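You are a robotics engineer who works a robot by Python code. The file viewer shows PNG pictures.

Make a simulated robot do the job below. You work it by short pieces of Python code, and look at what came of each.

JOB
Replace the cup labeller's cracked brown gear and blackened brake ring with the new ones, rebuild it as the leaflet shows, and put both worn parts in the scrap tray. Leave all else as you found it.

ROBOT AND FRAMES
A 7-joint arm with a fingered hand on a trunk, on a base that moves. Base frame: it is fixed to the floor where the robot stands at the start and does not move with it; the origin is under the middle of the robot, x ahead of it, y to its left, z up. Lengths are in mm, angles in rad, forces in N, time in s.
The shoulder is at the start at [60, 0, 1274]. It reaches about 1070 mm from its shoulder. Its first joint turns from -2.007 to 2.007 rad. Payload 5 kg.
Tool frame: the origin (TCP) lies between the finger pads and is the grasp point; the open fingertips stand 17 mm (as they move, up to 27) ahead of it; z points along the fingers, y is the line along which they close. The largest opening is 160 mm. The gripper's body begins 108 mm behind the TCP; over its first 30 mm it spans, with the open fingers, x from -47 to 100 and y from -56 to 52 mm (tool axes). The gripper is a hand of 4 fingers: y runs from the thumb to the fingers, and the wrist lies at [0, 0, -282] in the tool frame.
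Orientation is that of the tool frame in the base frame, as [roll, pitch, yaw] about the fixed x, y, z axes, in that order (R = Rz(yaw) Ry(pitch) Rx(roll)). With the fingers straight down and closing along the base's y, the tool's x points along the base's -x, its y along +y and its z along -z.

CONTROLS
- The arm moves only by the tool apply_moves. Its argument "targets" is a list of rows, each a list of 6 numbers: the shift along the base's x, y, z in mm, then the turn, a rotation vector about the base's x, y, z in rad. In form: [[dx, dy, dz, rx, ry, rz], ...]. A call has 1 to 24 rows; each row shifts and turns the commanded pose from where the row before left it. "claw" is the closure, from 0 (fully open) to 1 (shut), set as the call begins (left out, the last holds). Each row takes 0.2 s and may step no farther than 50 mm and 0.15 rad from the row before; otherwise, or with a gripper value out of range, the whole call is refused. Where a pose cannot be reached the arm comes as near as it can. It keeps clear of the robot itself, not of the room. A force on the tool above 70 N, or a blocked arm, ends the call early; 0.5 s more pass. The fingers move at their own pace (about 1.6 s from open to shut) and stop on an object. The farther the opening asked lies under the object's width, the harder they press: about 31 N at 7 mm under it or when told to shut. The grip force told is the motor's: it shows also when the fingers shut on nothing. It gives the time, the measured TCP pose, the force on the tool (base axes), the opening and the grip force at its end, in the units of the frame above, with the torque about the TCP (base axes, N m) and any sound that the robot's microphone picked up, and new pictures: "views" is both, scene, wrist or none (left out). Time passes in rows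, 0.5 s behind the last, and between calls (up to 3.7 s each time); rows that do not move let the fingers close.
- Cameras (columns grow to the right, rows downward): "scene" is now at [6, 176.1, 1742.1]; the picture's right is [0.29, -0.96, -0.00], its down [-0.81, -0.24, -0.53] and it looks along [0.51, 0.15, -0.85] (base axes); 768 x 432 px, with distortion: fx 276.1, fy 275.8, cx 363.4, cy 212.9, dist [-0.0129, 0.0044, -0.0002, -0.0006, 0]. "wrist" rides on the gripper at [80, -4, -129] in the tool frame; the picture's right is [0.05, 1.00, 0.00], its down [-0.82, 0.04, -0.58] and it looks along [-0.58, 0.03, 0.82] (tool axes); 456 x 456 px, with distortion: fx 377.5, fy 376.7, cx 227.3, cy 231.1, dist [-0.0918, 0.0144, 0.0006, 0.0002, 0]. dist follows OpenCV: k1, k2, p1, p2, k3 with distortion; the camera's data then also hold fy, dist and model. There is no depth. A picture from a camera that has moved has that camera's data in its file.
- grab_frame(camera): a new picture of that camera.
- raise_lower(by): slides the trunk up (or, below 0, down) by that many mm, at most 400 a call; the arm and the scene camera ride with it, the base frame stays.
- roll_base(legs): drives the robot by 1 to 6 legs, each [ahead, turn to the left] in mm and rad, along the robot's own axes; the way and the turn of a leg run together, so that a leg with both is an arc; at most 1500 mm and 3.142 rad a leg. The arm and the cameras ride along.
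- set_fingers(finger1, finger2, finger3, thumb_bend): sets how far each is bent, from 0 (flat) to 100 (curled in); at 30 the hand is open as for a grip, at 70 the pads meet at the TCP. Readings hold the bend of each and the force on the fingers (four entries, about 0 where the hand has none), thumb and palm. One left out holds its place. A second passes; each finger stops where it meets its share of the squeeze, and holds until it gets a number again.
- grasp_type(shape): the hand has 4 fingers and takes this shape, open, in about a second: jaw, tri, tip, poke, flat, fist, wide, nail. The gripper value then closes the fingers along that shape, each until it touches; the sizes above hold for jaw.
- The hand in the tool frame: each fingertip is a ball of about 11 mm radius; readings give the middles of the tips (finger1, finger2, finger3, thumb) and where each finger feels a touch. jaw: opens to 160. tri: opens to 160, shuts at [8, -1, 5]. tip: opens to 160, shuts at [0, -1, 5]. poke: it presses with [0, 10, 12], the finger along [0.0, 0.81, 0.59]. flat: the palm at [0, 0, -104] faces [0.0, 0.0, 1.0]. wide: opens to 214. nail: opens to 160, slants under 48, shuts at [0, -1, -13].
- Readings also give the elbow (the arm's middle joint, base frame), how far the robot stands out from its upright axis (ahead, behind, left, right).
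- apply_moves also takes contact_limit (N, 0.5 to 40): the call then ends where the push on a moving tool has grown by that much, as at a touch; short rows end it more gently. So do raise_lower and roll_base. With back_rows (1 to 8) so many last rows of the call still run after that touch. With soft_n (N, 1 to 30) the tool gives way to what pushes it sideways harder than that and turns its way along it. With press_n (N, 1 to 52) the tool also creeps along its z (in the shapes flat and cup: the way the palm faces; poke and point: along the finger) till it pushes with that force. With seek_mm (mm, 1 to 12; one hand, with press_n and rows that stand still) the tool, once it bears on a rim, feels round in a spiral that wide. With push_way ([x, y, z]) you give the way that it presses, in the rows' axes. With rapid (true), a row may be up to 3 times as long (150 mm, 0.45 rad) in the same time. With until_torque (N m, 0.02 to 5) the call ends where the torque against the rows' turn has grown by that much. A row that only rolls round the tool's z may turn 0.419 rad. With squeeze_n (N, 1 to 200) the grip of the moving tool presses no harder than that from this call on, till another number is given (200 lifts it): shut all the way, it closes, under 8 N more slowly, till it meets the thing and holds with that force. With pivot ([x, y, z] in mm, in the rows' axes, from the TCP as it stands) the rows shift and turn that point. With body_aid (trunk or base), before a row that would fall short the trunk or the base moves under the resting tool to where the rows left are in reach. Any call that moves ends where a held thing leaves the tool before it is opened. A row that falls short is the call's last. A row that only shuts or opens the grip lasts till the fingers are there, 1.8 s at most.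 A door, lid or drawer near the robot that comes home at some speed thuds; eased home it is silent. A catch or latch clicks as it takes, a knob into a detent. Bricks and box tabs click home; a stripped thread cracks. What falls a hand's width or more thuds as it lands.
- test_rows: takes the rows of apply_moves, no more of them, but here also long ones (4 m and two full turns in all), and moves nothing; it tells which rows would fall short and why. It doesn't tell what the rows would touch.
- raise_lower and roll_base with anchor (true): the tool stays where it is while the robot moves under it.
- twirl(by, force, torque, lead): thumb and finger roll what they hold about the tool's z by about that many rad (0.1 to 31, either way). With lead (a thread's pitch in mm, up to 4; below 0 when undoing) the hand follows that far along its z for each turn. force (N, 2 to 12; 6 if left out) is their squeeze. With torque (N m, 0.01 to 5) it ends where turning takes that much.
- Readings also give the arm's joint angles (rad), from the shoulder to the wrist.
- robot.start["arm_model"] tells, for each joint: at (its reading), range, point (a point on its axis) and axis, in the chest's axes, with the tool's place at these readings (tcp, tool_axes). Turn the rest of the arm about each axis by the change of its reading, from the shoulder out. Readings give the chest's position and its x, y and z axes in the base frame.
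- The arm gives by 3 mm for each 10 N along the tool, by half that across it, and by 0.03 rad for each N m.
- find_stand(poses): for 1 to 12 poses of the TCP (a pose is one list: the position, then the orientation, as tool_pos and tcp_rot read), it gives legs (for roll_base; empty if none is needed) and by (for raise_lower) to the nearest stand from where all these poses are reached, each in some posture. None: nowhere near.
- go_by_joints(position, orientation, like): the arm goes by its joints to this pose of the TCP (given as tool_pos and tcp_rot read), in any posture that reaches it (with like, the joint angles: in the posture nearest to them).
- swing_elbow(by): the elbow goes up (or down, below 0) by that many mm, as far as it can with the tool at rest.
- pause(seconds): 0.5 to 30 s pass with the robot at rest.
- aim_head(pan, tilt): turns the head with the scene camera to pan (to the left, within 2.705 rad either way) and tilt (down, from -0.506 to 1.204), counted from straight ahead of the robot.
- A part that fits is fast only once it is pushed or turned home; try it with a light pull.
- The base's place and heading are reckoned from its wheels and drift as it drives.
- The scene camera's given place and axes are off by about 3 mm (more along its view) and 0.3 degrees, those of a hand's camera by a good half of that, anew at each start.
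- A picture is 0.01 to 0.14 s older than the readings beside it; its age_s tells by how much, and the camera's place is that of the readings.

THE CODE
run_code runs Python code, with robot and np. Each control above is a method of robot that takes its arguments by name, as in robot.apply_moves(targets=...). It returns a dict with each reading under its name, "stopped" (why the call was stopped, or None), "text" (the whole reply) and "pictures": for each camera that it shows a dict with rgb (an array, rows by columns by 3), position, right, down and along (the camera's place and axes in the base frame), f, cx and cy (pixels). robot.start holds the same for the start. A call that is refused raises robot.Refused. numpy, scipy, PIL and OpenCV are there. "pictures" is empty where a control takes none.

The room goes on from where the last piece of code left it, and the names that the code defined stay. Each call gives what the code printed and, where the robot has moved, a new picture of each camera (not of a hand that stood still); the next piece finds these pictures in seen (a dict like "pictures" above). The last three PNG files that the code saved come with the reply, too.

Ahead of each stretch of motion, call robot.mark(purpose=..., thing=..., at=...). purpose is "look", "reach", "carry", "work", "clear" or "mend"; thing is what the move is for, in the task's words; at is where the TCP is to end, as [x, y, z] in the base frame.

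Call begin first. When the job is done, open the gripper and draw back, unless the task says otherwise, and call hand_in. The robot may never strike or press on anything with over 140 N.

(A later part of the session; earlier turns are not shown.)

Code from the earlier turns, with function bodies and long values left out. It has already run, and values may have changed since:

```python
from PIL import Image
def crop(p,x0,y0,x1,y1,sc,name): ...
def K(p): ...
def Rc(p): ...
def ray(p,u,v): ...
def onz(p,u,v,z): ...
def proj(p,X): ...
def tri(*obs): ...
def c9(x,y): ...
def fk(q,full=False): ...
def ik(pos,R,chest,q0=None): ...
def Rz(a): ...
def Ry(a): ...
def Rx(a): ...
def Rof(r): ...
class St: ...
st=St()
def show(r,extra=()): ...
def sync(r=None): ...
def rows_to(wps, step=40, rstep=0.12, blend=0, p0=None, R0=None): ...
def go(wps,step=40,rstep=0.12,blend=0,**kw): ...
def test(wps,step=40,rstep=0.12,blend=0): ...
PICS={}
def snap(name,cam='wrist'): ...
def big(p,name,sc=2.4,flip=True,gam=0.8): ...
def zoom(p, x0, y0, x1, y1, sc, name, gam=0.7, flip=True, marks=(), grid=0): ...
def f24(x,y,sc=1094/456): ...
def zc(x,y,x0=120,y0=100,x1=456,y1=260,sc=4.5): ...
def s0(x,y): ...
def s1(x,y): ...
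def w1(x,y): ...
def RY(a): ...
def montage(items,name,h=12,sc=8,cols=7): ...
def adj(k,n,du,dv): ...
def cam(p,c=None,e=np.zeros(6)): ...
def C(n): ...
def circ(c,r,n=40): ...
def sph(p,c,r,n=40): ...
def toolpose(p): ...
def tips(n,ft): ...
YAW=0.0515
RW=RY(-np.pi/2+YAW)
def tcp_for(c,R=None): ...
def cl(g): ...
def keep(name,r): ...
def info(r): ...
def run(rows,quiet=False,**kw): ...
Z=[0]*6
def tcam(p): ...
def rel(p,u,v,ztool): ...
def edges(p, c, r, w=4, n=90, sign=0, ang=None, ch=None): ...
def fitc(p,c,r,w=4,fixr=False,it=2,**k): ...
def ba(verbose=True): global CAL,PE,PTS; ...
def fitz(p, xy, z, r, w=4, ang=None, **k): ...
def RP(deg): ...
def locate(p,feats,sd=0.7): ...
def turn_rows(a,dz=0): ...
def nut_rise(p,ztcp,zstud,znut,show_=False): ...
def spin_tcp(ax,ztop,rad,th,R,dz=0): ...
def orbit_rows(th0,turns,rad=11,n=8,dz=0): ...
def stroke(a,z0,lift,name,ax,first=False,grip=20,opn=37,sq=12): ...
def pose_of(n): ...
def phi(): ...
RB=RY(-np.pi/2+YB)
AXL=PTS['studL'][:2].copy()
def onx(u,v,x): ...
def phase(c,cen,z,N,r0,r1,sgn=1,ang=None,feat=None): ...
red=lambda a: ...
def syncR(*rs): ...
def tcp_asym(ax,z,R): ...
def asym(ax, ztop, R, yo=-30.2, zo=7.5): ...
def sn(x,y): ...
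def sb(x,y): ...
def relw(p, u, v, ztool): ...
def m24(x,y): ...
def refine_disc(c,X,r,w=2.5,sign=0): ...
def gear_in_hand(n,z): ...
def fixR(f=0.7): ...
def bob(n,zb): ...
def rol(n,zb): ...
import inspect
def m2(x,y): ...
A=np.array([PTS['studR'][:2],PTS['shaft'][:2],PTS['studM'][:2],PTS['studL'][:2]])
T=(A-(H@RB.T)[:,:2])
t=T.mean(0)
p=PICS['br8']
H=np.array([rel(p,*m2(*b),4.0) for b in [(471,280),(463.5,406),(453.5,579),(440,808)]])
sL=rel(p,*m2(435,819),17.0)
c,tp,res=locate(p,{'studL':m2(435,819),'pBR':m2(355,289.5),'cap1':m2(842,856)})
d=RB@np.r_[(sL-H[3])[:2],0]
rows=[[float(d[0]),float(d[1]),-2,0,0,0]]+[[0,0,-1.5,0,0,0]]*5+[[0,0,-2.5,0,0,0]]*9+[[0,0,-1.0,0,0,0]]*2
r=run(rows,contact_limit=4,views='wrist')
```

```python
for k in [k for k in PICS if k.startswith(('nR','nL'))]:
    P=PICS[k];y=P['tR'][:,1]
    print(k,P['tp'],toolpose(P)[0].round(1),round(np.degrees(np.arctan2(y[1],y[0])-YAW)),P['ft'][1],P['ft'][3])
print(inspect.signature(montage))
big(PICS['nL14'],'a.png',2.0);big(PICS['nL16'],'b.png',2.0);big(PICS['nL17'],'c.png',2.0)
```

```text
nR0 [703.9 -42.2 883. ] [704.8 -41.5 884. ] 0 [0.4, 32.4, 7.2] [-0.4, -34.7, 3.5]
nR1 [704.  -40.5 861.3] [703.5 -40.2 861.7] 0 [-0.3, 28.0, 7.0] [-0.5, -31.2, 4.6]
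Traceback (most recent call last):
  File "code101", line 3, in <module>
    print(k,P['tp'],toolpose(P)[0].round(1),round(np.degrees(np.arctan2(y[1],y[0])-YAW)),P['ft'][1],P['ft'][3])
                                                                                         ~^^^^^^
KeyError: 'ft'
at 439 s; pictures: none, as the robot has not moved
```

```python
for k in [k for k in PICS if k.startswith(('nR','nL'))]:
    P=PICS[k];y=P['tR'][:,1];ft=P.get('ft',[0]*4)
    print(k,P['tp'],toolpose(P)[0].round(1),round(np.degrees(np.arctan2(y[1],y[0])-YAW)),ft[1],ft[3])
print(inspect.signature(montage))
big(PICS['nL14'],'a.png',2.0);big(PICS['nL16'],'b.png',2.0);big(PICS['nL17'],'c.png',2.0)
```

```text
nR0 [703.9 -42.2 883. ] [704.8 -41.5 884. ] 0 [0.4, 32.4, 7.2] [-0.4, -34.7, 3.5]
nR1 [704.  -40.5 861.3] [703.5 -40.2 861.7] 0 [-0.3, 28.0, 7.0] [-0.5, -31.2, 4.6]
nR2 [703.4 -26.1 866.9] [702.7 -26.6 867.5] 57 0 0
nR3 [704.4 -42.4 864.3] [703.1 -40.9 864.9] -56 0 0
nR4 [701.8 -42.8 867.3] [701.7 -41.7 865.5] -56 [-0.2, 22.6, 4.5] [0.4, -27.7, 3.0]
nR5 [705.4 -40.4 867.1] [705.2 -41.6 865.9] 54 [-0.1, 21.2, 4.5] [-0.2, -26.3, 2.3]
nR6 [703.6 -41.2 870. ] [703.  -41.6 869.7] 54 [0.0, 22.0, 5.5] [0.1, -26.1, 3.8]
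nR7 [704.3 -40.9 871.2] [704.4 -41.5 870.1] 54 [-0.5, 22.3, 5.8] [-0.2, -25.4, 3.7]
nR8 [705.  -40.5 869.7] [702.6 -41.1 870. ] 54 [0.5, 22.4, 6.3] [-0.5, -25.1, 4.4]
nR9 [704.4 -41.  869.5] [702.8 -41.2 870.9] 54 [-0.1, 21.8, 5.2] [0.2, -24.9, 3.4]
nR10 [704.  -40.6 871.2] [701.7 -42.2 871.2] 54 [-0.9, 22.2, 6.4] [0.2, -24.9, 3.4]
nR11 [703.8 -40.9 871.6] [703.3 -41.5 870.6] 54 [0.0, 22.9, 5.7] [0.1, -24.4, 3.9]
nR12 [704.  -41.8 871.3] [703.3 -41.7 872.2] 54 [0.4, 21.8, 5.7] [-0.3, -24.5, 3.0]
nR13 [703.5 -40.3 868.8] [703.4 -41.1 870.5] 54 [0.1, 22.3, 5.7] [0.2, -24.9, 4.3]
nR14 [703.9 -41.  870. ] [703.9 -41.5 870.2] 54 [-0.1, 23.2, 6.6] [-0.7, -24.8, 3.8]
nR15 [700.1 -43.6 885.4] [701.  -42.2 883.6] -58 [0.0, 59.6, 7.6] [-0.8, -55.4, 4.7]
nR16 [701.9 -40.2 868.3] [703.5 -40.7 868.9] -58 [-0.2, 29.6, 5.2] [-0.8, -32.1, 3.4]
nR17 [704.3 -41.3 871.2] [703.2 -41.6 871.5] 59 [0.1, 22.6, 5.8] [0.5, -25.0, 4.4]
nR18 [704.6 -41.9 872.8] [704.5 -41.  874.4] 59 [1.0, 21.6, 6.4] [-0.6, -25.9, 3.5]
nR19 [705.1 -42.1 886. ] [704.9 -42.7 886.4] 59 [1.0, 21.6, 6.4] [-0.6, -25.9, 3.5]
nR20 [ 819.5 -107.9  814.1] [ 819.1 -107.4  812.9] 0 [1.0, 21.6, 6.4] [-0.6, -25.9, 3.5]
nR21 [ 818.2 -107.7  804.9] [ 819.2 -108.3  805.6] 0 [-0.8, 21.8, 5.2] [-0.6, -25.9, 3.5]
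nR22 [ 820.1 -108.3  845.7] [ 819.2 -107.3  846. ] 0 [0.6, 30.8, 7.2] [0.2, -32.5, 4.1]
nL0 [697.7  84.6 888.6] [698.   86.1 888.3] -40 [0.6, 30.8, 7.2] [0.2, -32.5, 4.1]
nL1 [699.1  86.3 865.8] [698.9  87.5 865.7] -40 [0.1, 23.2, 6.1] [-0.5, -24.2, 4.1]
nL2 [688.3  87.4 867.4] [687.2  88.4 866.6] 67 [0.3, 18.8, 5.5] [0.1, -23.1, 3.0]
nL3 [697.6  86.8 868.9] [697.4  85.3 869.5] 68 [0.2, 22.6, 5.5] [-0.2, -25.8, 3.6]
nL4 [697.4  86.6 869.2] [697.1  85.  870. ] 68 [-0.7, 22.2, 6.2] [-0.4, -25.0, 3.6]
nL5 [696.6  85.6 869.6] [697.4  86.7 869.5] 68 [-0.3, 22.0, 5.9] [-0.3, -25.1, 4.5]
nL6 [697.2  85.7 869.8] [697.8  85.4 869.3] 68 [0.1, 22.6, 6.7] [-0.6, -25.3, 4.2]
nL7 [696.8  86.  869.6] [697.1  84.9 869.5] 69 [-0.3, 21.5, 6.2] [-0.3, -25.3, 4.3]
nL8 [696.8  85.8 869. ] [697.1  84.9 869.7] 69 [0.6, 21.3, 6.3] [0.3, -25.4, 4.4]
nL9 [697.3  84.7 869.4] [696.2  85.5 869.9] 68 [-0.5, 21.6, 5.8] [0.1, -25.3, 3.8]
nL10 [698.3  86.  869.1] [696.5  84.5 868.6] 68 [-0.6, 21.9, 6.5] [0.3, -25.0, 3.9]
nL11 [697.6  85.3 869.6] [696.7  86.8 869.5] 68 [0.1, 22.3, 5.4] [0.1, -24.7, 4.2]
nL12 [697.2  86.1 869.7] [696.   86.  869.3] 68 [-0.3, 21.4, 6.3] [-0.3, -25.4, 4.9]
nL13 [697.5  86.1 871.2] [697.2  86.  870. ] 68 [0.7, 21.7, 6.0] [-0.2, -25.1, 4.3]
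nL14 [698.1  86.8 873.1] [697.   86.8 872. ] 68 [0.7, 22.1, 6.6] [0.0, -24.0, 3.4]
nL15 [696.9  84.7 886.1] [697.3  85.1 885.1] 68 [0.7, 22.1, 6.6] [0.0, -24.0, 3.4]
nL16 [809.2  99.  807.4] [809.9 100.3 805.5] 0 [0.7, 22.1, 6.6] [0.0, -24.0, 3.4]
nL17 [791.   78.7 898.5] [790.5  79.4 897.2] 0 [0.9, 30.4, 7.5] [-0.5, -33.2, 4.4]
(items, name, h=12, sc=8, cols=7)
at 439 s; pictures: a.png, b.png, c.png
```

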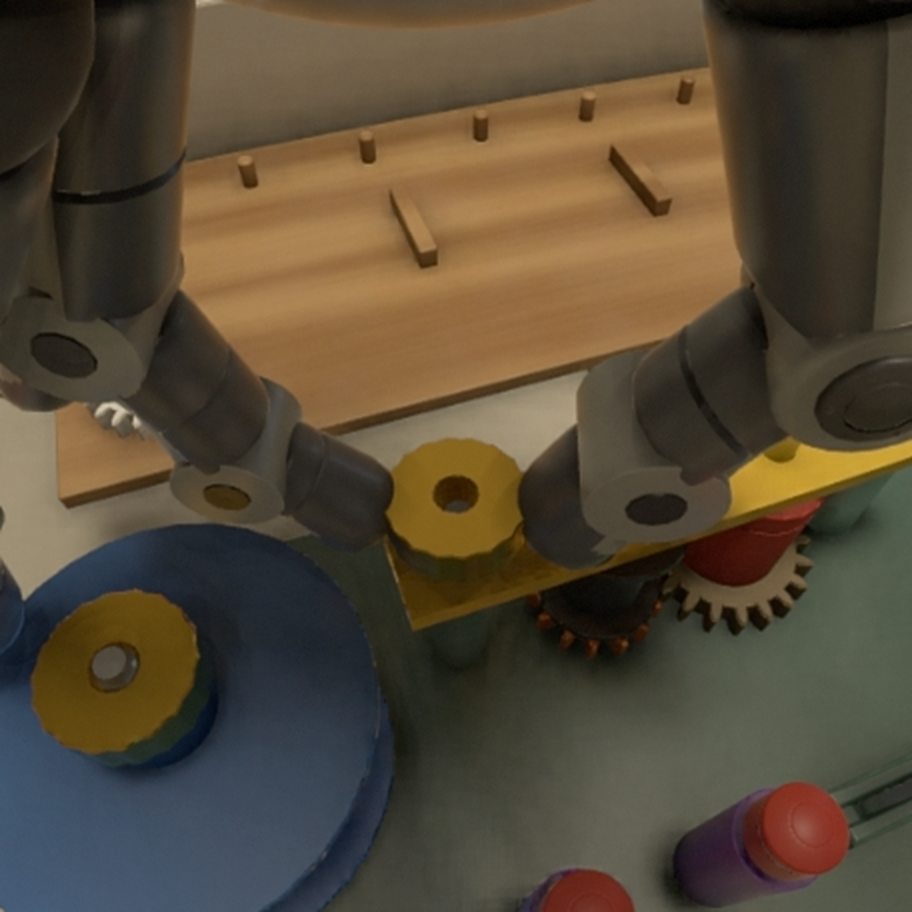

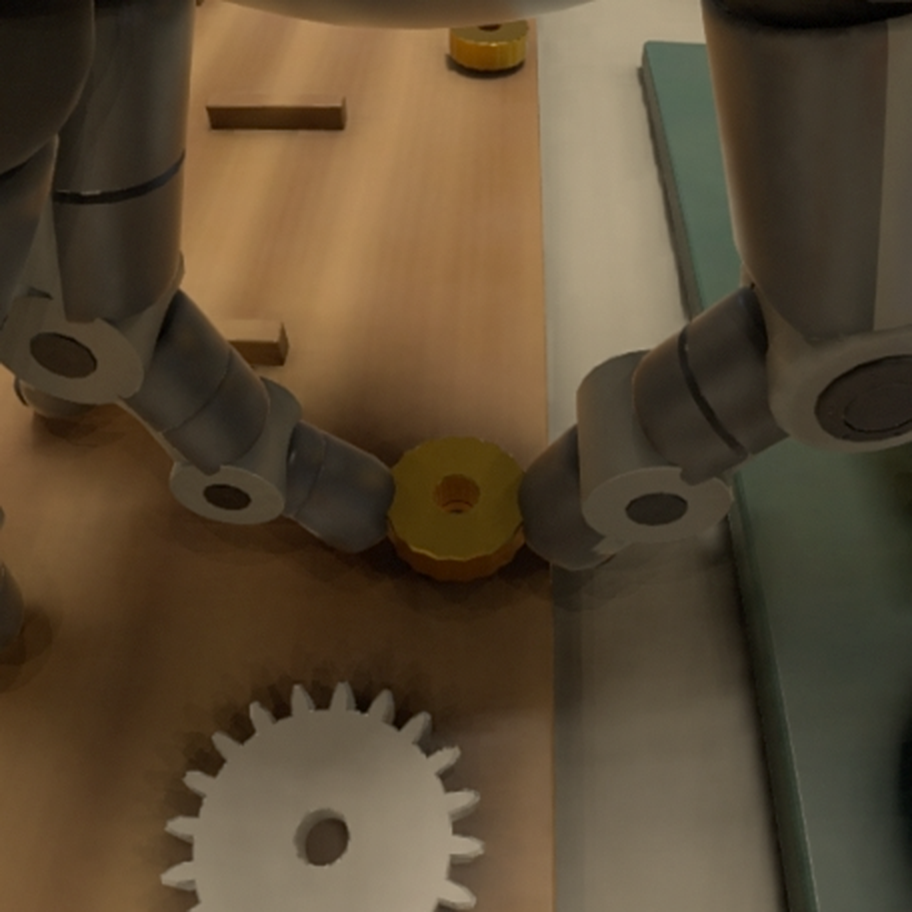

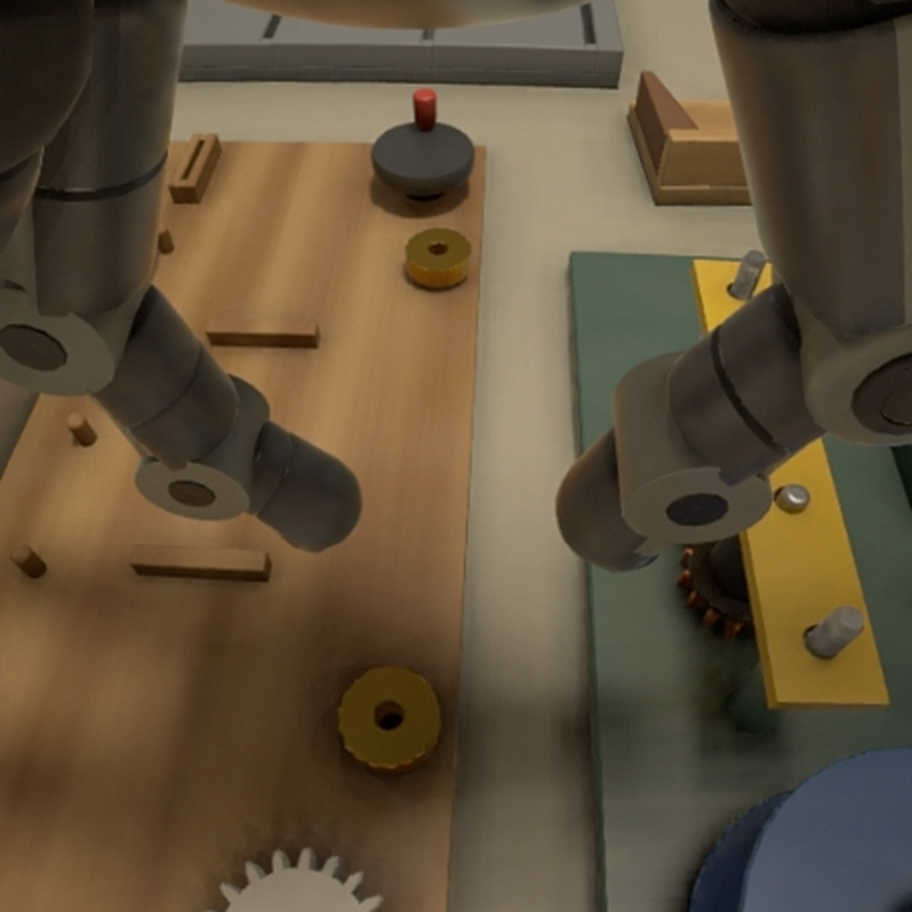

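```python
robot.mark(purpose='clear',thing='bridge',at=[701,26.4,892])
r=run([Z,[0,0,3,0,0,0],[0,0,12,0,0,0],[0,0,16,0,0,0],[0,0,8,0,0,0]],claw=cl(42),quiet=True);show(r)
robot.mark(purpose='reach',thing='left bridge nut',at=[808.5,100,806.5])
r=robot.grasp_type(shape='tip');st.r=r
r=go([((770,70,897),RW),((809,100,880),RW),((809,100,826),RW)],step=20,blend=30,claw=cl(40),views='wrist');keep('nL18',r);big(PICS['nL18'],'a.png',2.0)
c=cam(PICS['nL18']);print(fitc(c,(809,100,799.5),13.5))
```

```text
t 441.4 pos [702.5, 25.0, 891.7] rot [3.14, 0.0, 1.62] F [-0.1, 0.9, -0.4] M [0.0, 0.02, 0.03] gap 43.6 gf 0.1 stop None
   q [0.002, 0.267, 0.068, 2.274, -0.209, 0.696, -0.141] ff [0.0, 0.0, 0.0, 0.1, 0.1, 0.0]
   | joints allow a turn about the tool's z of: [5.061, -3.491]
t 445.0 pos [809.5, 100.1, 824.3] rot [-3.14, -0.001, 1.62] F [-0.8, 0.2, -0.8] M [-0.02, -0.01, -0.01] gap 37.7 gf 0.1 stop None
   q [-0.136, 0.616, 0.07, 1.922, -0.251, 0.707, 0.017] ff [0.0, 0.2, 0.1, 0.1, 0.0, 0.1]
   | joints allow a turn about the tool's z of: [4.538, -3.491]
   tips [[30.6, 120.7, -11.0], [0.0, 22.6, 5.1], [-29.9, 119.6, -9.8], [-0.5, -32.0, 3.1]] cmd [809. 100. 826.]
   campose [808.2 100.5 823. ]
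(array([809.01, 100.83, 799.5 ]), np.float64(14.96), 0.13, 58)
at 445 s; pictures: scene, wrist, a.png
```

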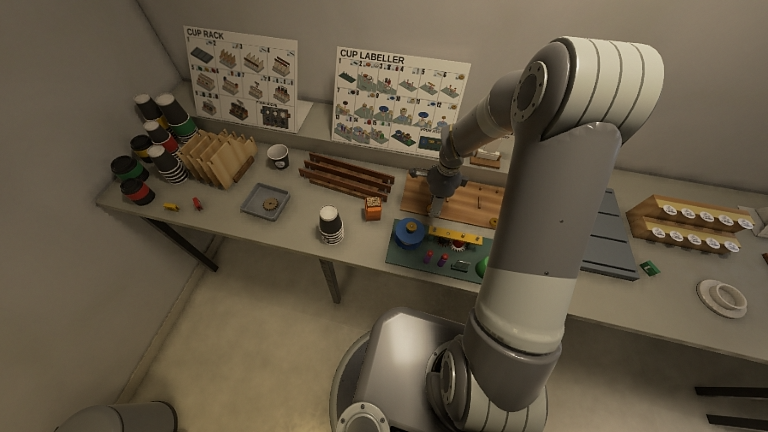

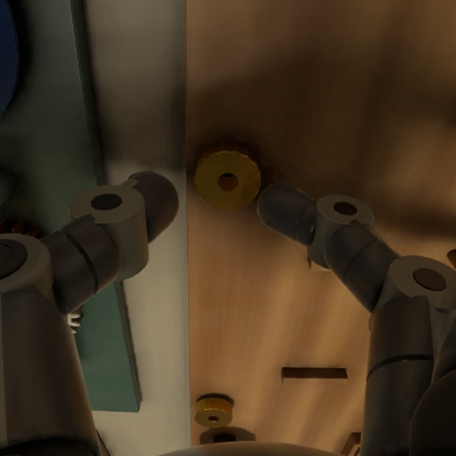

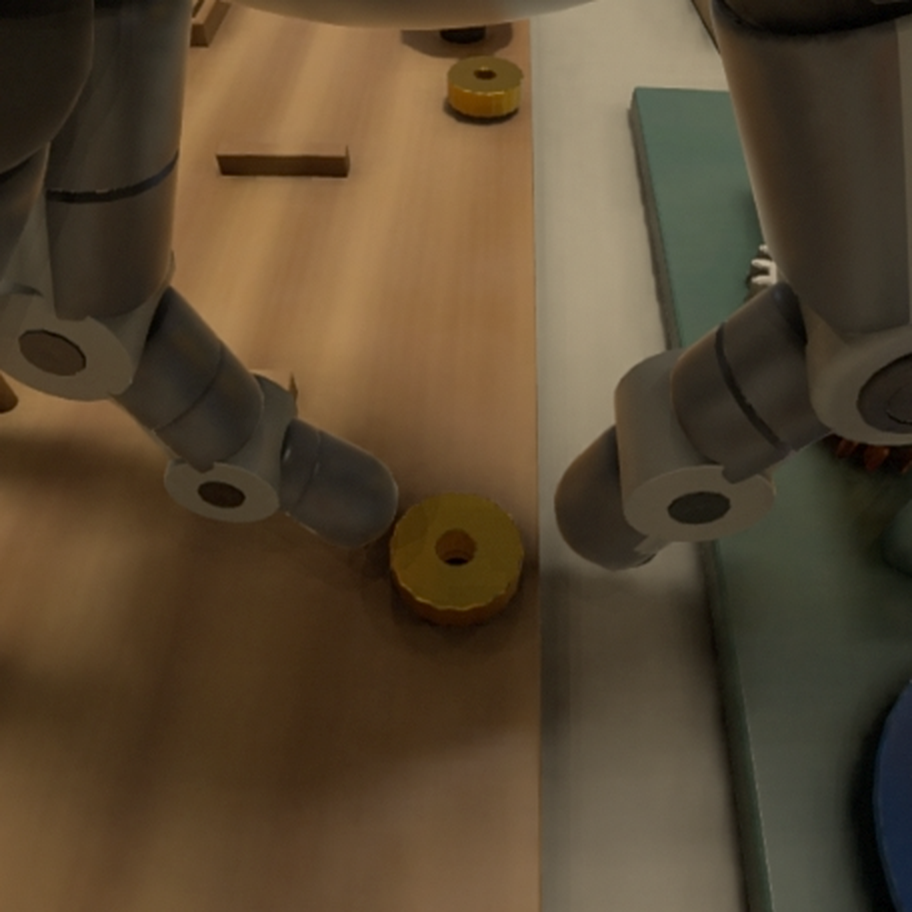

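```python
p=snap('nL19');print(rel(p,*proj(cam(PICS['nL18']),(809.01,100.83,799.5)),24.5))
r=run([[1.2,0.3,-4,0,0,0],[0,0,-7,0,0,0],[0,0,-5,0,0,0],[0,0,-2.2,0,0,0],[0,0,-1.2,0,0,0]],contact_limit=3,views='wrist');keep('nL20',r);big(PICS['nL20'],'a.png',2.0)
```

```text
[-0.27  0.91 24.5 ]
t 446.6 pos [810.3, 100.3, 807.1] rot [3.14, -0.002, 1.619] F [-0.5, 0.4, 0.1] M [0.0, -0.01, -0.01] gap 40.7 gf 0.0 stop None
   q [-0.138, 0.654, 0.066, 1.916, -0.244, 0.665, 0.033] ff [0.1, 0.7, 0.0, 0.0, 0.0, 0.0]
   | touch: [-, [-1.0, 28.7, 18.8], -, -]
   | joints allow a turn about the tool's z of: [4.538, -3.665]
   tips [[30.1, 122.6, -12.7], [0.3, 30.1, 6.6], [-30.3, 118.9, -8.8], [0.0, -33.6, 4.1]] cmd [810.2 100.3 806.6]
   campose [809.6 100.  807.6]
at 447 s; pictures: scene, wrist, a.png
```

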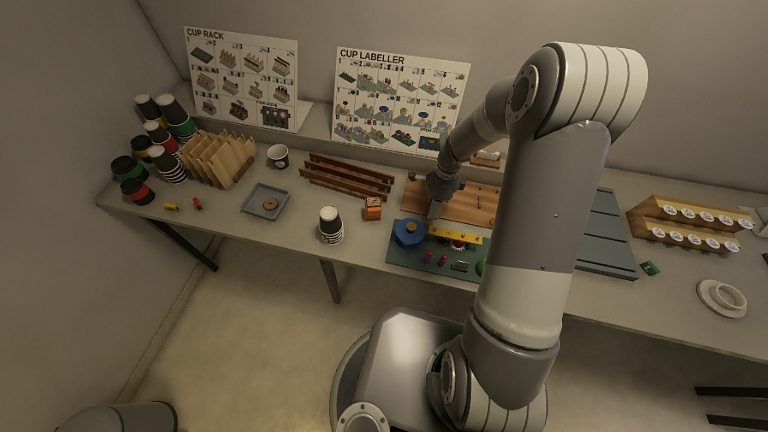

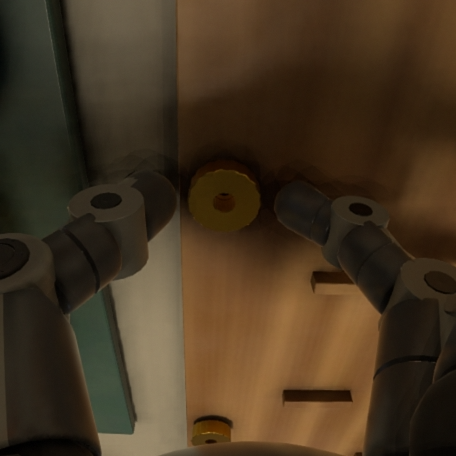

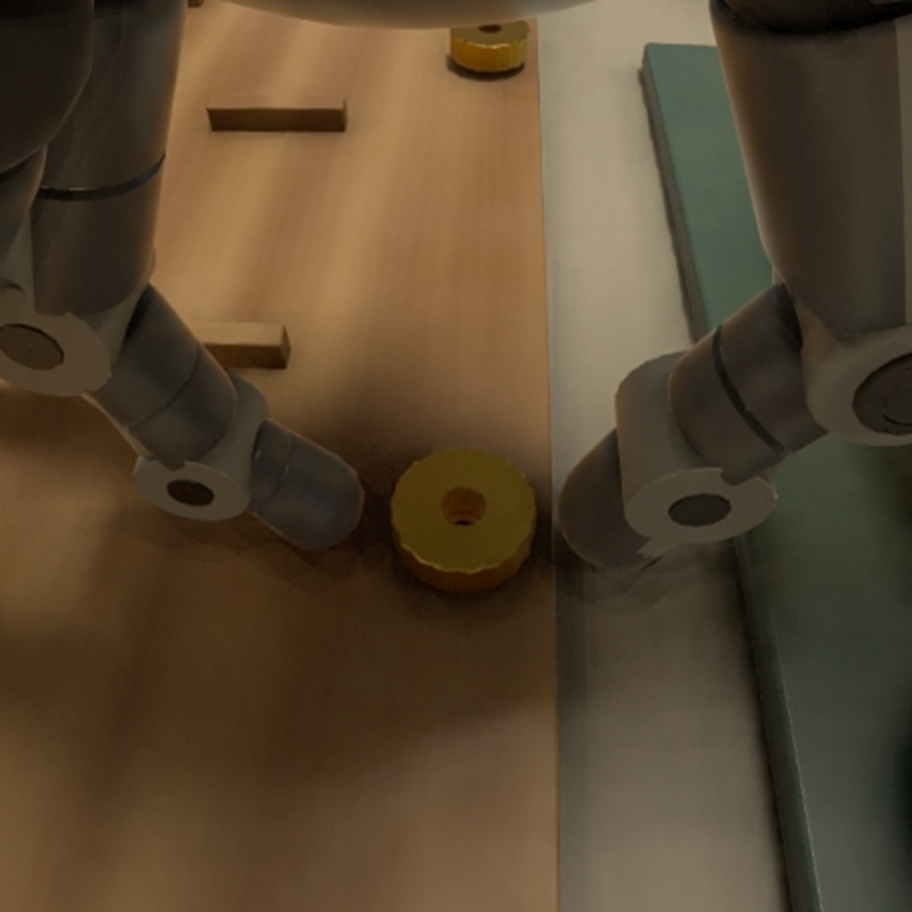

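```python
r=run([[0,0,-0.4,0,0,0]],claw=cl(20),squeeze_n=12,quiet=True)
r=run([Z,Z],quiet=True);show(r)
robot.mark(purpose='carry',thing='left bridge nut',at=[697.4,85.4,874])
r=run([[0,0,4,0,0,0],[0,0,8,0,0,0],[0,0,8,0,0,0]],views='wrist');keep('nL21',r);big(PICS['nL21'],'a.png',2.0)
```

```text
t 448.8 pos [808.3, 98.4, 805.0] rot [-3.141, -0.001, 1.619] F [-0.1, 0.3, -0.9] M [0.02, 0.01, 0.0] gap 26.5 gf 11.7 stop None
   q [-0.138, 0.654, 0.066, 1.916, -0.244, 0.663, 0.031] ff [0.0, 10.5, 0.0, 0.0, 9.9, 0.0]
   | mean force: [-0.08, -0.36, -0.45]
   | touch: [-, [-0.4, 13.6, 6.0], -, [0.4, -13.9, 4.1]]
   | joints allow a turn about the tool's z of: [4.538, -3.665]
t 449.9 pos [810.0, 99.0, 826.1] rot [-3.14, -0.001, 1.622] F [0.4, 0.2, -1.3] M [0.0, -0.01, 0.03] gap 26.4 gf 12.0 stop None
   q [-0.136, 0.614, 0.07, 1.92, -0.25, 0.707, 0.016] ff [0.1, 9.8, 0.0, 0.0, 9.8, 0.0]
   | touch: [-, [0.3, 13.6, 5.6], -, [-0.3, -14.8, 3.5]]
   | joints allow a turn about the tool's z of: [4.538, -3.491]
   tips [[30.7, 94.6, 5.2], [-0.1, 20.7, 5.4], [-29.8, 94.5, 3.5], [0.0, -24.8, 3.9]] cmd [810.2 100.3 826.2]
   campose [809.5  99.2 824.8]
at 450 s; pictures: scene, wrist, a.png
```

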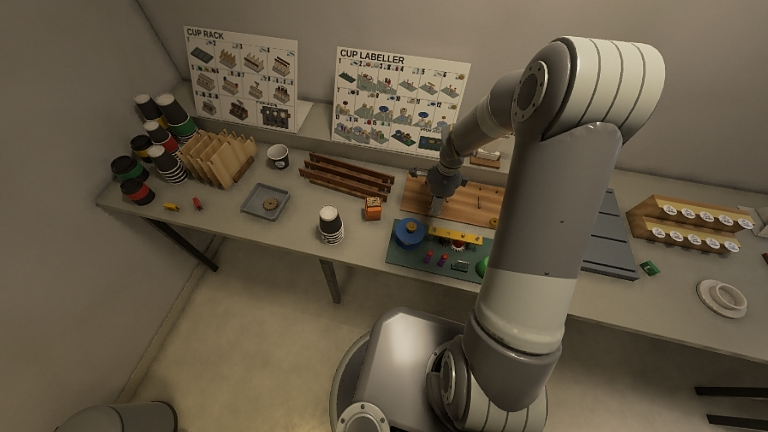

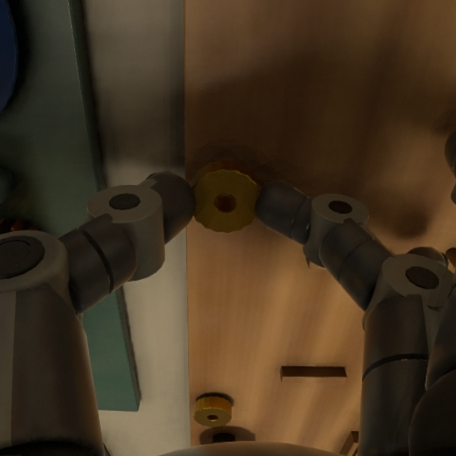

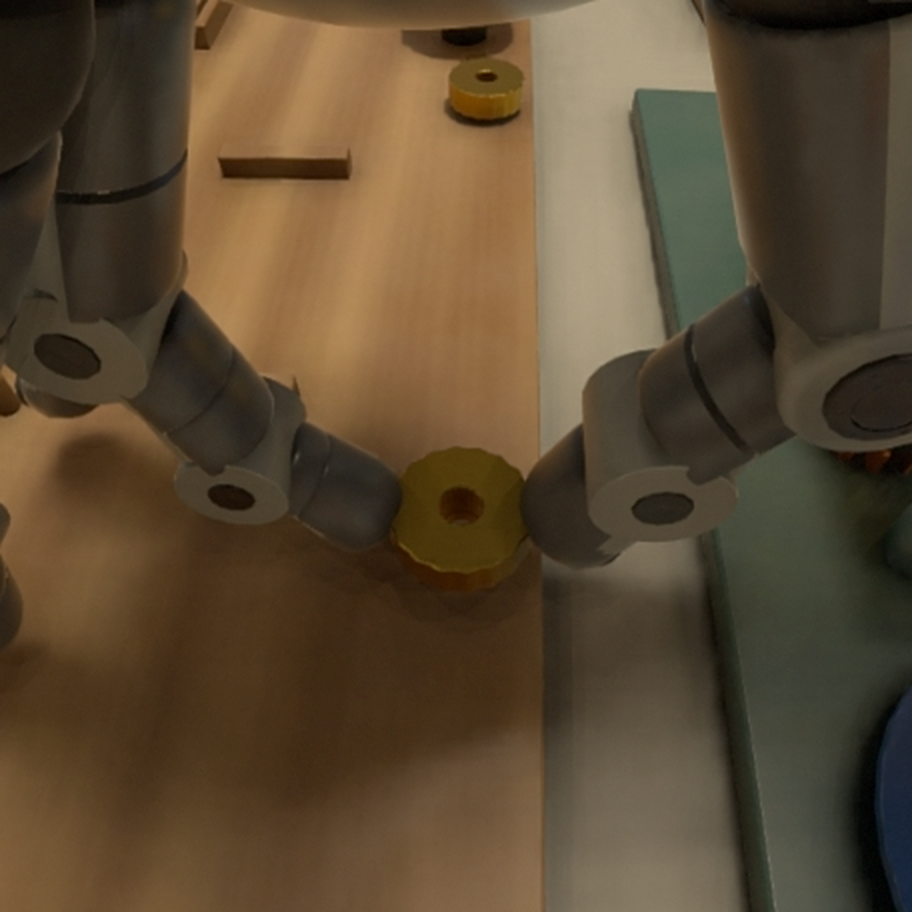

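```python
p=PICS['nL21'];tc=tcam(p)
def nutrel(p,z=6.5):
    tc=tcam(p);q=dict(tc)
    return rel(p,*m2(462,507),z)
print(nutrel(p))
def fit_tool(p,c,r,w=3,**k):
    tc=tcam(p);return fitc(tc,c,r,w,**k)
print(fit_tool(p,(1,-0.7,6.5),15))
R68=RP(68)
o=nutrel(p);t=np.r_[AXL,0]-R68@np.r_[o[:2],0];print(t)
r=go([((805,100,900),RP(15)),((t[0],t[1],906),R68),((t[0],t[1],888),R68)],step=26,rstep=0.13,blend=40,views='wrist');keep('nL22',r);big(PICS['nL22'],'a.png',2.0);big(PICS['nL15'],'b.png',2.0)
```

```text
[-0.63 -0.49  6.5 ]
(array([-0.54, -0.31,  6.5 ]), np.float64(15.21), 0.16, 66)
[696.89  86.02   0.  ]
t 452.5 pos [695.6, 84.6, 888.0] rot [3.138, 0.003, 2.807] F [-0.3, -0.4, -0.5] M [0.0, -0.03, 0.0] gap 26.2 gf 11.8 stop None
   q [0.113, 0.3, 0.354, 2.271, -0.36, 0.688, -1.035] ff [0.0, 9.8, 0.0, 0.0, 10.0, 0.1]
   | touch: [-, [0.4, 14.0, 6.0], -, [-0.2, -15.3, 4.4]]
   | joints allow a turn about the tool's z of: [6.109, -2.443]
   tips [[30.7, 94.6, 5.2], [-0.1, 20.7, 5.4], [-29.8, 94.5, 3.5], [0.0, -24.8, 3.9]] cmd [696.9  86.  888. ]
   campose [695.9  84.5 886.3]
at 452 s; pictures: scene, wrist, a.png, b.png
```

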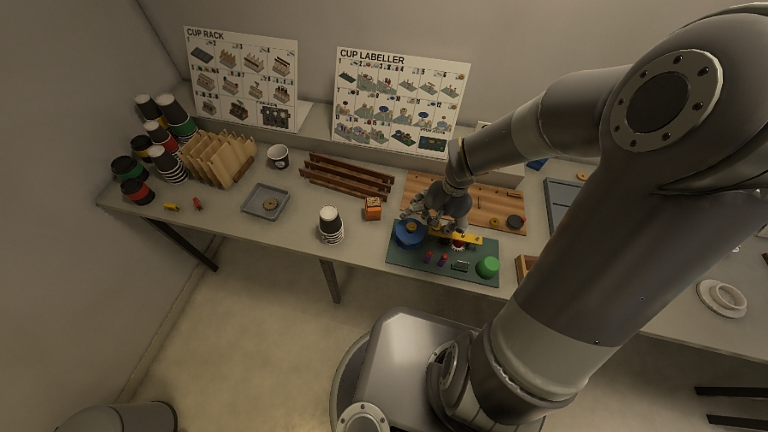

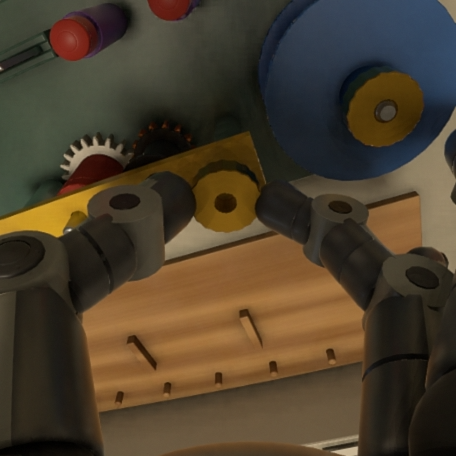

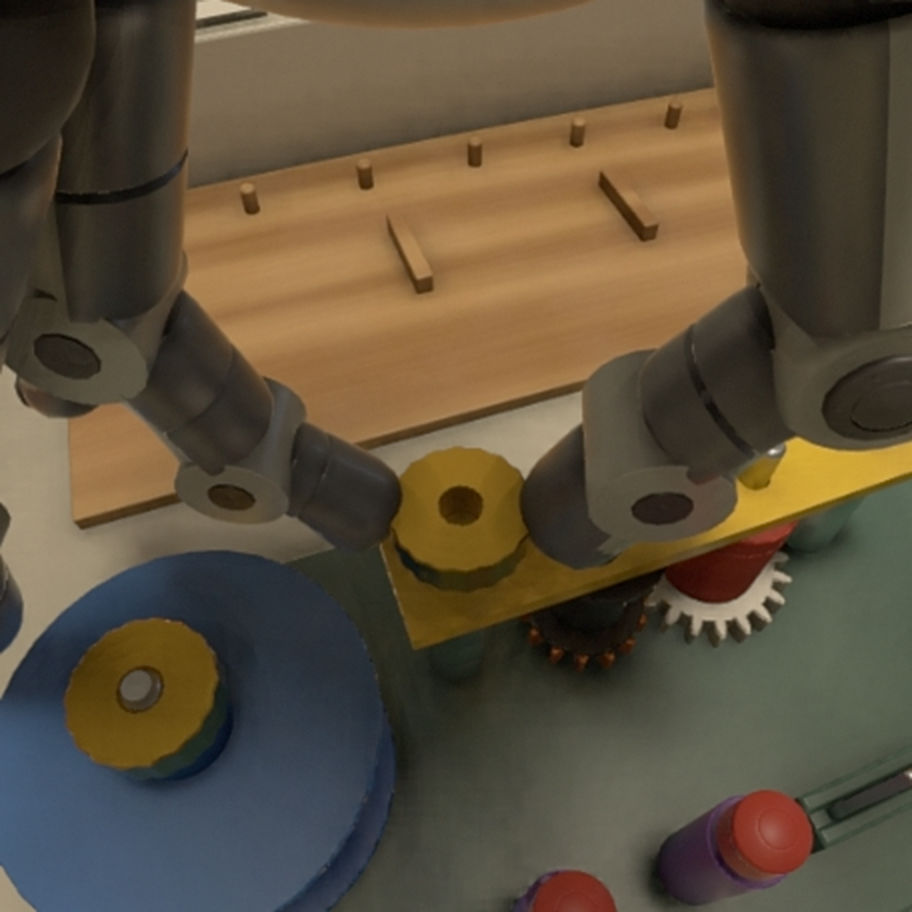

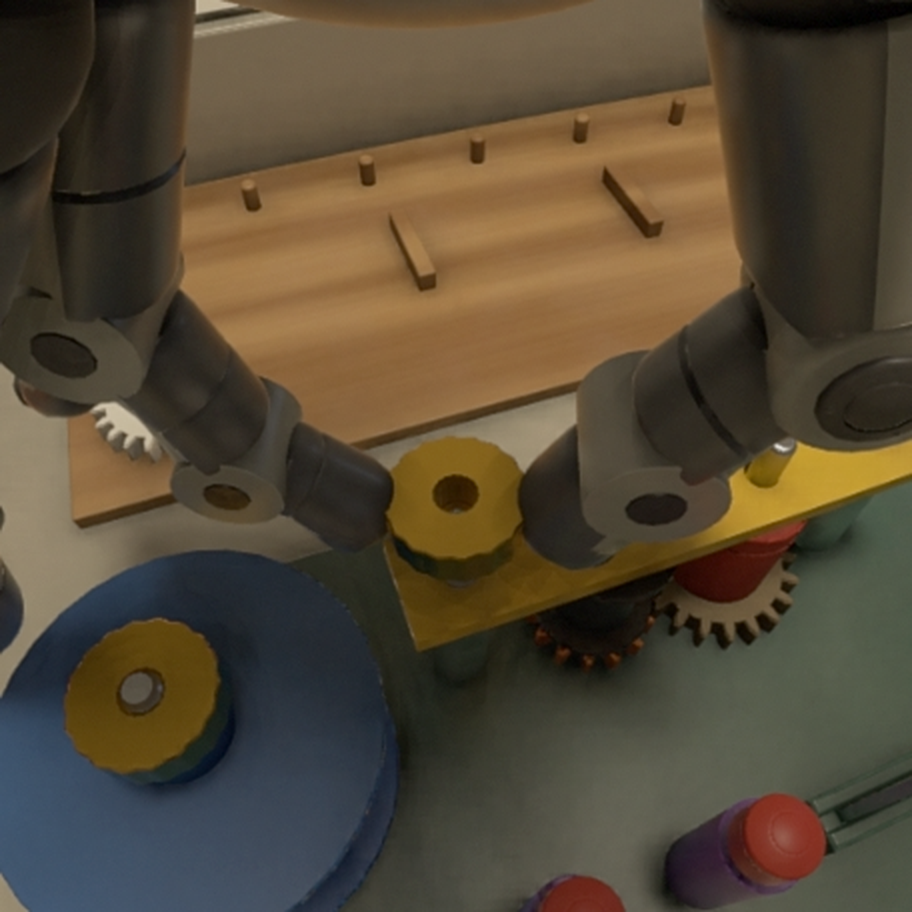

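```python
p=snap('nL23');zoom(p,360,90,410,130,10,'a.png',grid=5,flip=False);zoom(p,45,10,105,70,10,'b.png',grid=5,flip=False)
c,tp,res=locate(PICS['nL22'],{'studS':m2(139,688),'cap1':m2(776,836),'bFL':m2(75,524),'peg1':m2(249,189),'peg3':m2(474,143)});print(tp,res)
o=fit_tool(p,(-.5,-0.3,6.5),15)[0];print(o)
print(onz(c,*proj(tcam(p),o),tp[2]-6.5), AXL)
c2,tp2,res=locate(PICS['nL15'],{'studS':m2(139,690),'cap1':m2(778,838),'bFL':m2(75,523),'peg1':m2(250,184),'peg3':m2(477,140)});print(tp2,res)
o2=fit_tool(PICS['nL15'],(-.5,-0.3,4.5),15)[0];print(o2,onz(c2,*proj(tcam(p),o2),tp2[2]-4.5))
```

```text
[709.82 111.04 868.08] [-61.3   0.2   0.9 -55.1 -28.1   5.4  38.6  -0.5  25.9   2.3]
[-0.83 -0.21  6.5 ]
[711.49 110.52 861.58] [697.33  85.35]
[709.67 101.93 846.84] [-11.5   0.3   0.7 -84.4  -0.9   3.8  55.5  -0.5  38.    2.9]
[-1.4  -0.26  4.5 ] [719.73  98.85 842.34]
at 452 s; pictures: a.png, b.png
```

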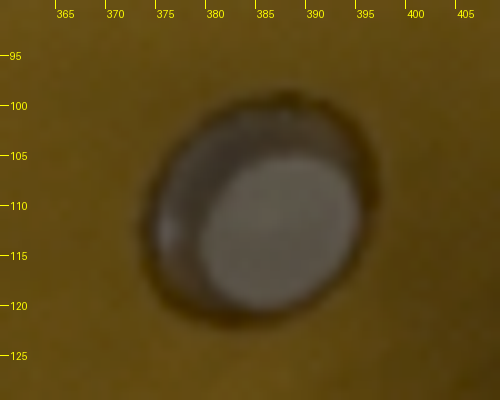

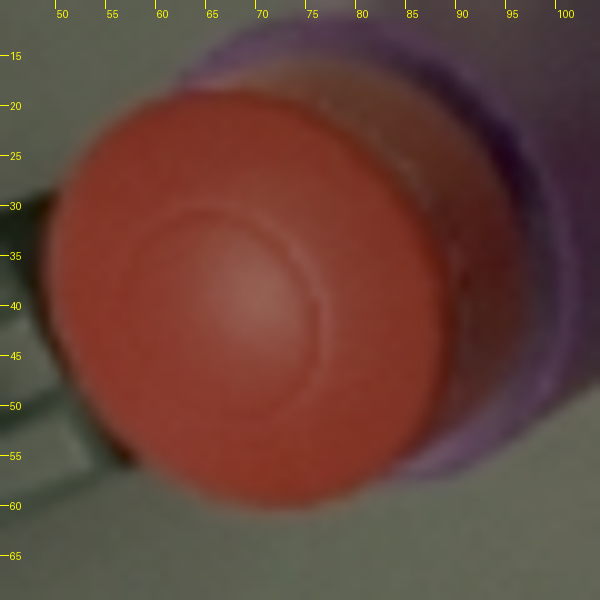

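```python
c0=cam(p)
fs=['studS','bFL','peg1','peg3']
zoom(p,200,180,440,400,4,'a.png',grid=10,flip=False,marks=[proj(c0,PTS[k]) for k in fs])
print({k:proj(c0,PTS[k]).round(1) for k in fs})
```

```text
{'studS': array([388.2, 114.7]), 'bFL': array([418.9, 195. ]), 'peg1': array([393.8, 349. ]), 'peg3': array([274. , 374.9])}
at 452 s; pictures: a.png
```

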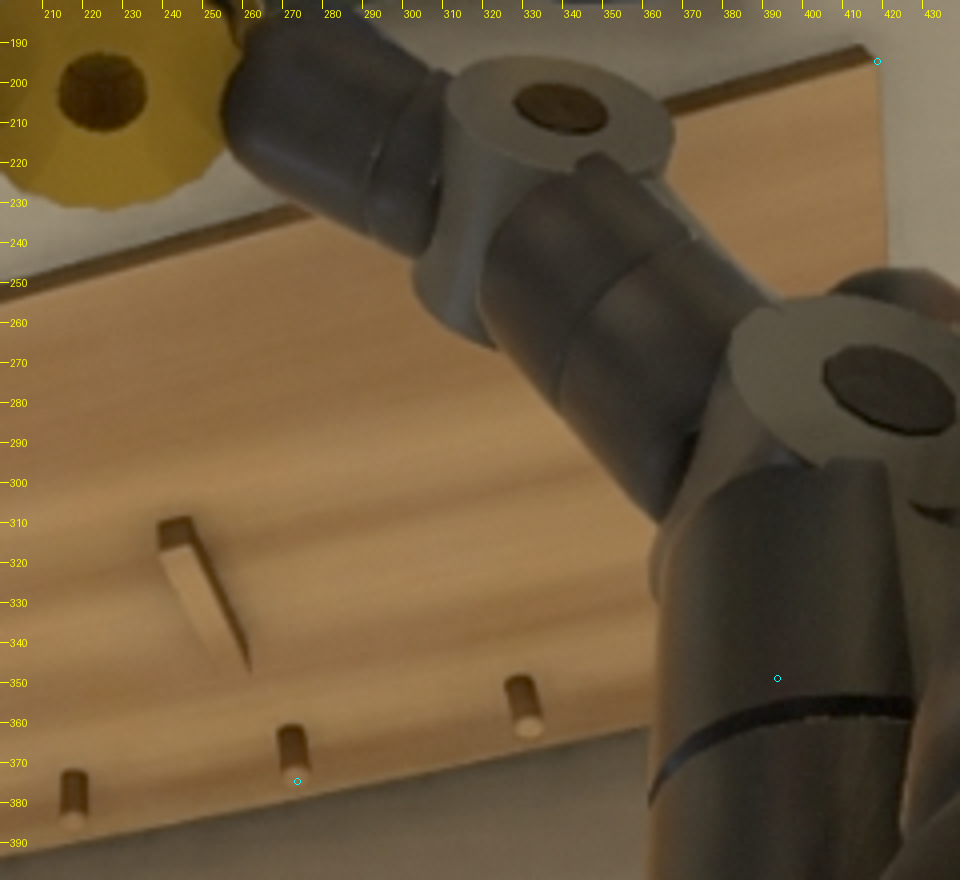

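```python
c,tp,res=locate(p,{'studS':(387.5,113.0),'bFL':(418.5,193.5),'peg3':(273.6,373.7)});print(tp,res,toolpose(p)[0])
n=onz(c,*proj(tcam(p),o),tp[2]-6.5);print(n,AXL)
d=np.array(AXL)-n[:2];print(d)
assert np.linalg.norm(d)<3
rows=[[float(d[0]),float(d[1]),-2,0,0,0]]+[[0,0,-1.2,0,0,0]]*5+[[0,0,-1.5,0,0,0]]*6
r=run(rows,contact_limit=2,views='wrist');keep('nL24',r);big(PICS['nL24'],'a.png',2.0)
```

```text
[696.25  84.44 887.12] [-0.  -0.1 -0.   0.3  0.2  0. ] [695.89  84.49 886.31]
[697.1   83.98 880.62] [697.33  85.35]
[0.22 1.37]
t 455.5 pos [697.8, 85.7, 871.6] rot [3.138, 0.003, 2.807] F [4.2, 0.4, -1.6] M [0.06, -0.03, -0.03] gap 26.1 gf 11.7 stop stopped in row 12: the force on the tool changed by as much as was asked; the commanded pose now lies on the row's line, as far along as the tool got
   q [0.098, 0.337, 0.34, 2.272, -0.374, 0.642, -0.998] ff [0.1, 10.3, 0.1, 0.0, 9.3, 0.0]
   | touch: [-, [-0.4, 14.8, 6.4], -, [0.2, -15.4, 3.5]]
   | joints allow a turn about the tool's z of: [6.109, -2.443]
   | stopped in row 12: the force on the tool changed by as much as was asked; the commanded pose now lies on the row's line, as far along as the tool got
   tips [[30.7, 94.6, 5.2], [-0.9, 21.7, 6.3], [-29.8, 94.5, 3.5], [0.0, -24.8, 3.9]] cmd [697.1  87.4 871. ]
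   campose [699.4  85.8 870.5]
at 456 s; pictures: scene, wrist, a.png
```

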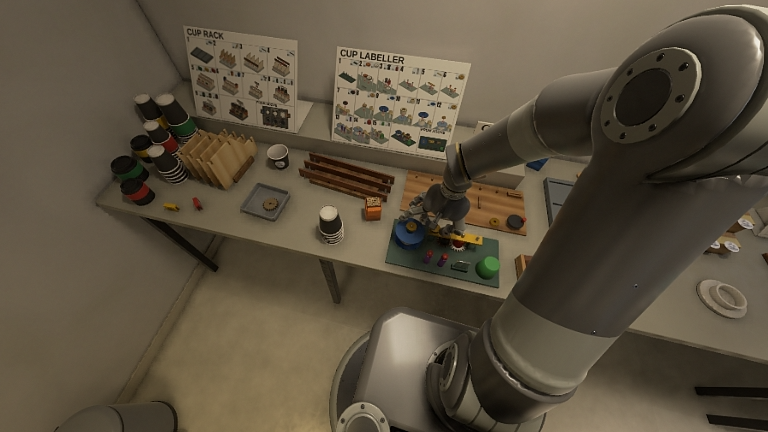

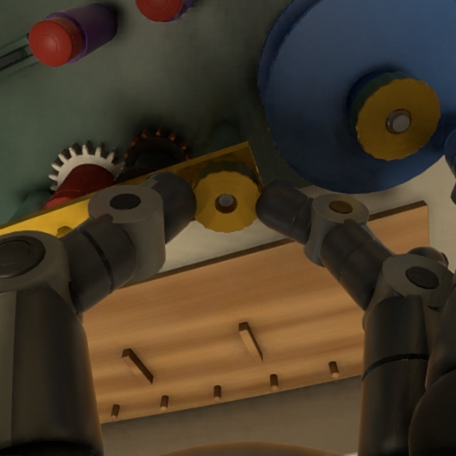

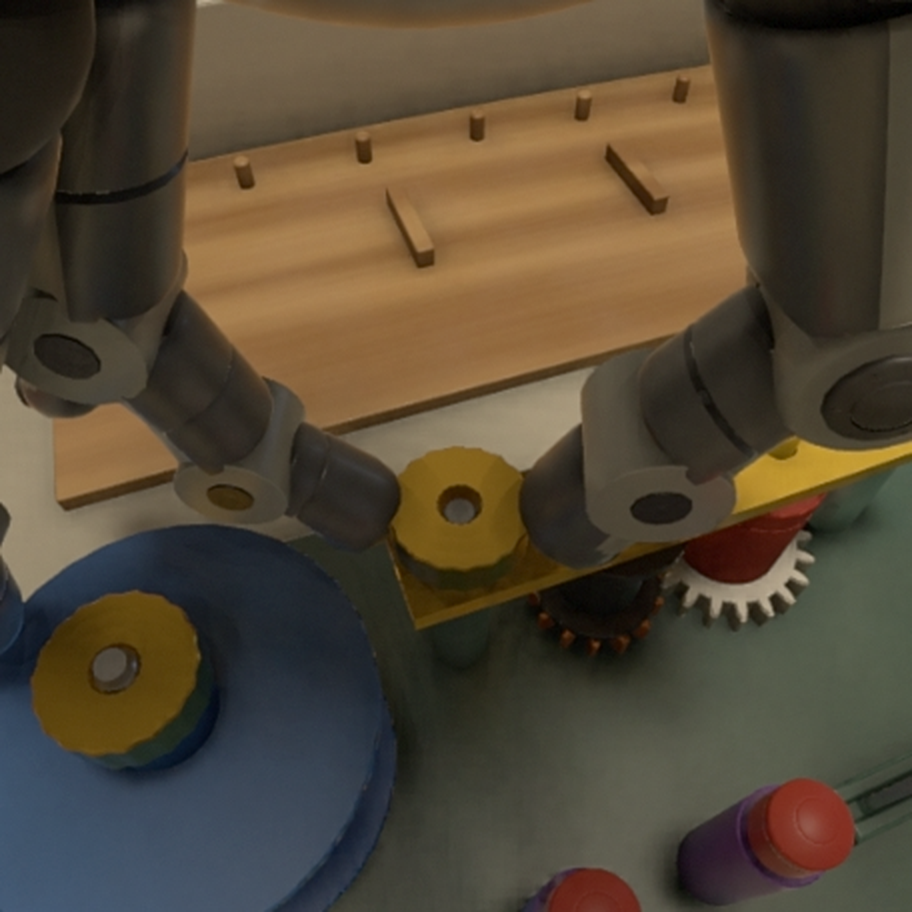

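```python
p=snap('nL25')
def mont2(names,out,box=(190,160,265,240),sc=5):
    ims=[]
    from PIL import ImageDraw
    for k in names:
        a=(255*(PICS[k]['rgb']/255.)**0.65).astype(np.uint8)
        im=Image.fromarray(a).crop(box).resize(((box[2]-box[0])*sc,(box[3]-box[1])*sc),Image.BICUBIC).rotate(180);ImageDraw.Draw(im).text((4,4),k,fill=(255,255,255));ims.append(im)
    n=len(ims);cols=min(n,4);W,H=ims[0].size;M=Image.new('RGB',(W*cols,H*((n+cols-1)//cols)))
    for i,im in enumerate(ims): M.paste(im,(W*(i%cols),H*(i//cols)))
    M.save(out)
mont2(['nL3','nL5','nL8','nL10','nL12','nL13','nL14','nL25'],'a.png')
```

```text
at 456 s; pictures: a.png
```

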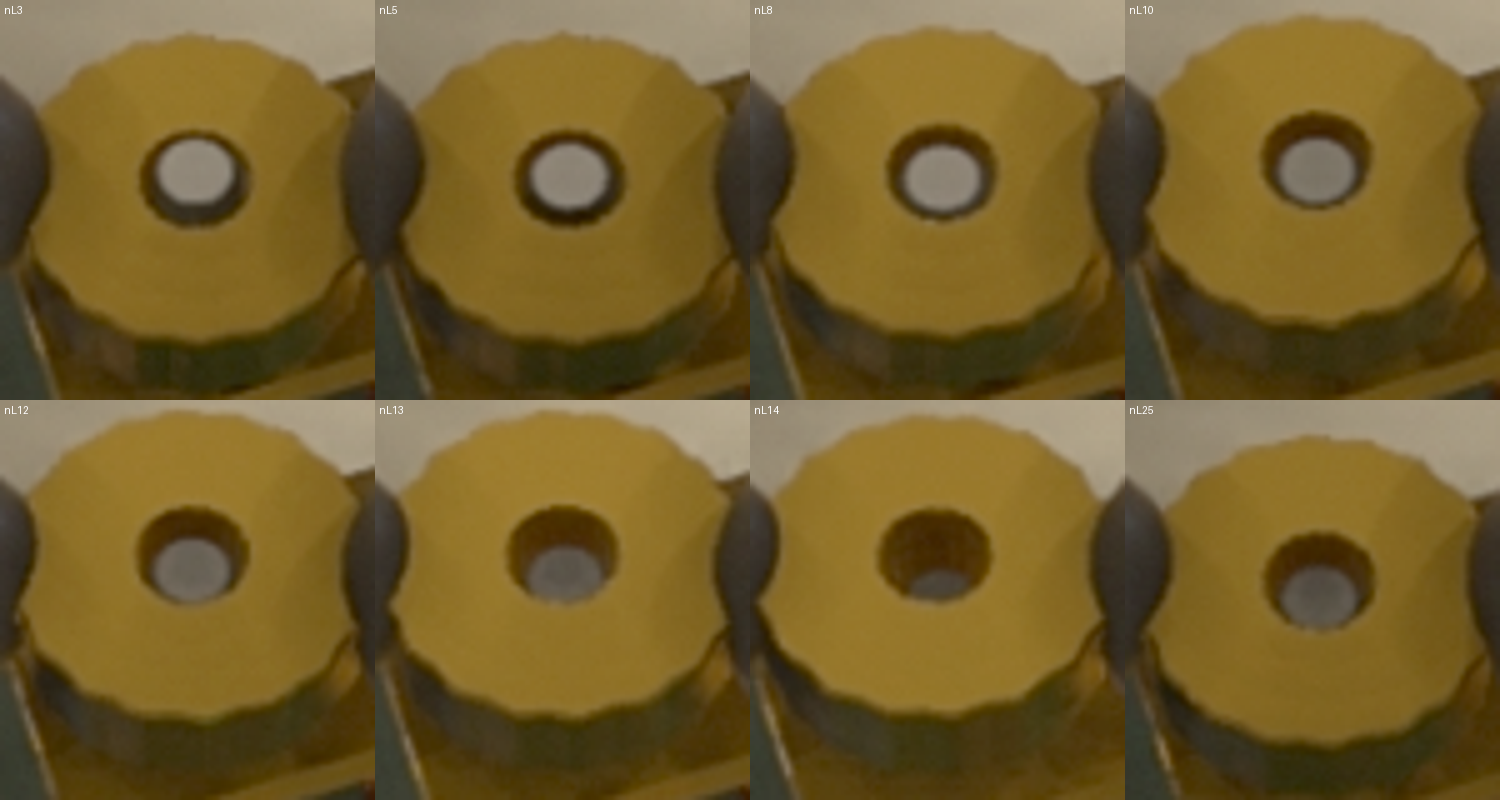

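```python
robot.mark(purpose='work',thing='left bridge nut',at=[697.3,85.4,869.3])
aL=np.radians(122)
def arc_first(ax,o,a,dz,n=6):
    rows=[];p0=st.p.copy();R=st.R
    for i in range(1,n+1):
        Ri=Rz(a*i/n)@R;p1=np.r_[np.array(ax)-(Ri@np.r_[o,0])[:2],st.p[2]+dz*i/n]
        rows.append([*map(float,p1-p0),0,0,float(a/n)]);p0=p1
    return rows
r=run(arc_first(AXL,(1.0,-0.3),-aL,-0.7),views='wrist');keep('nL26',r)
r=stroke(-aL,870.0,-0.4,'nL27',AXL)
r=stroke(-aL,869.7,-0.3,'nL28',AXL)
mont2(['nL25','nL26','nL27','nL28'],'a.png');print(phi())
```

```text
Traceback (most recent call last):
  File "code111", line 9, in <module>
    r=run(arc_first(AXL,(1.0,-0.3),-aL,-0.7),views='wrist');keep('nL26',r)
  File "code22", line 8, in run
    r=robot.apply_moves(targets=ch,**k); st.r=r
Refused: row 1 steps farther than a row can; nothing moved
at 456 s; pictures: scene, wrist
```

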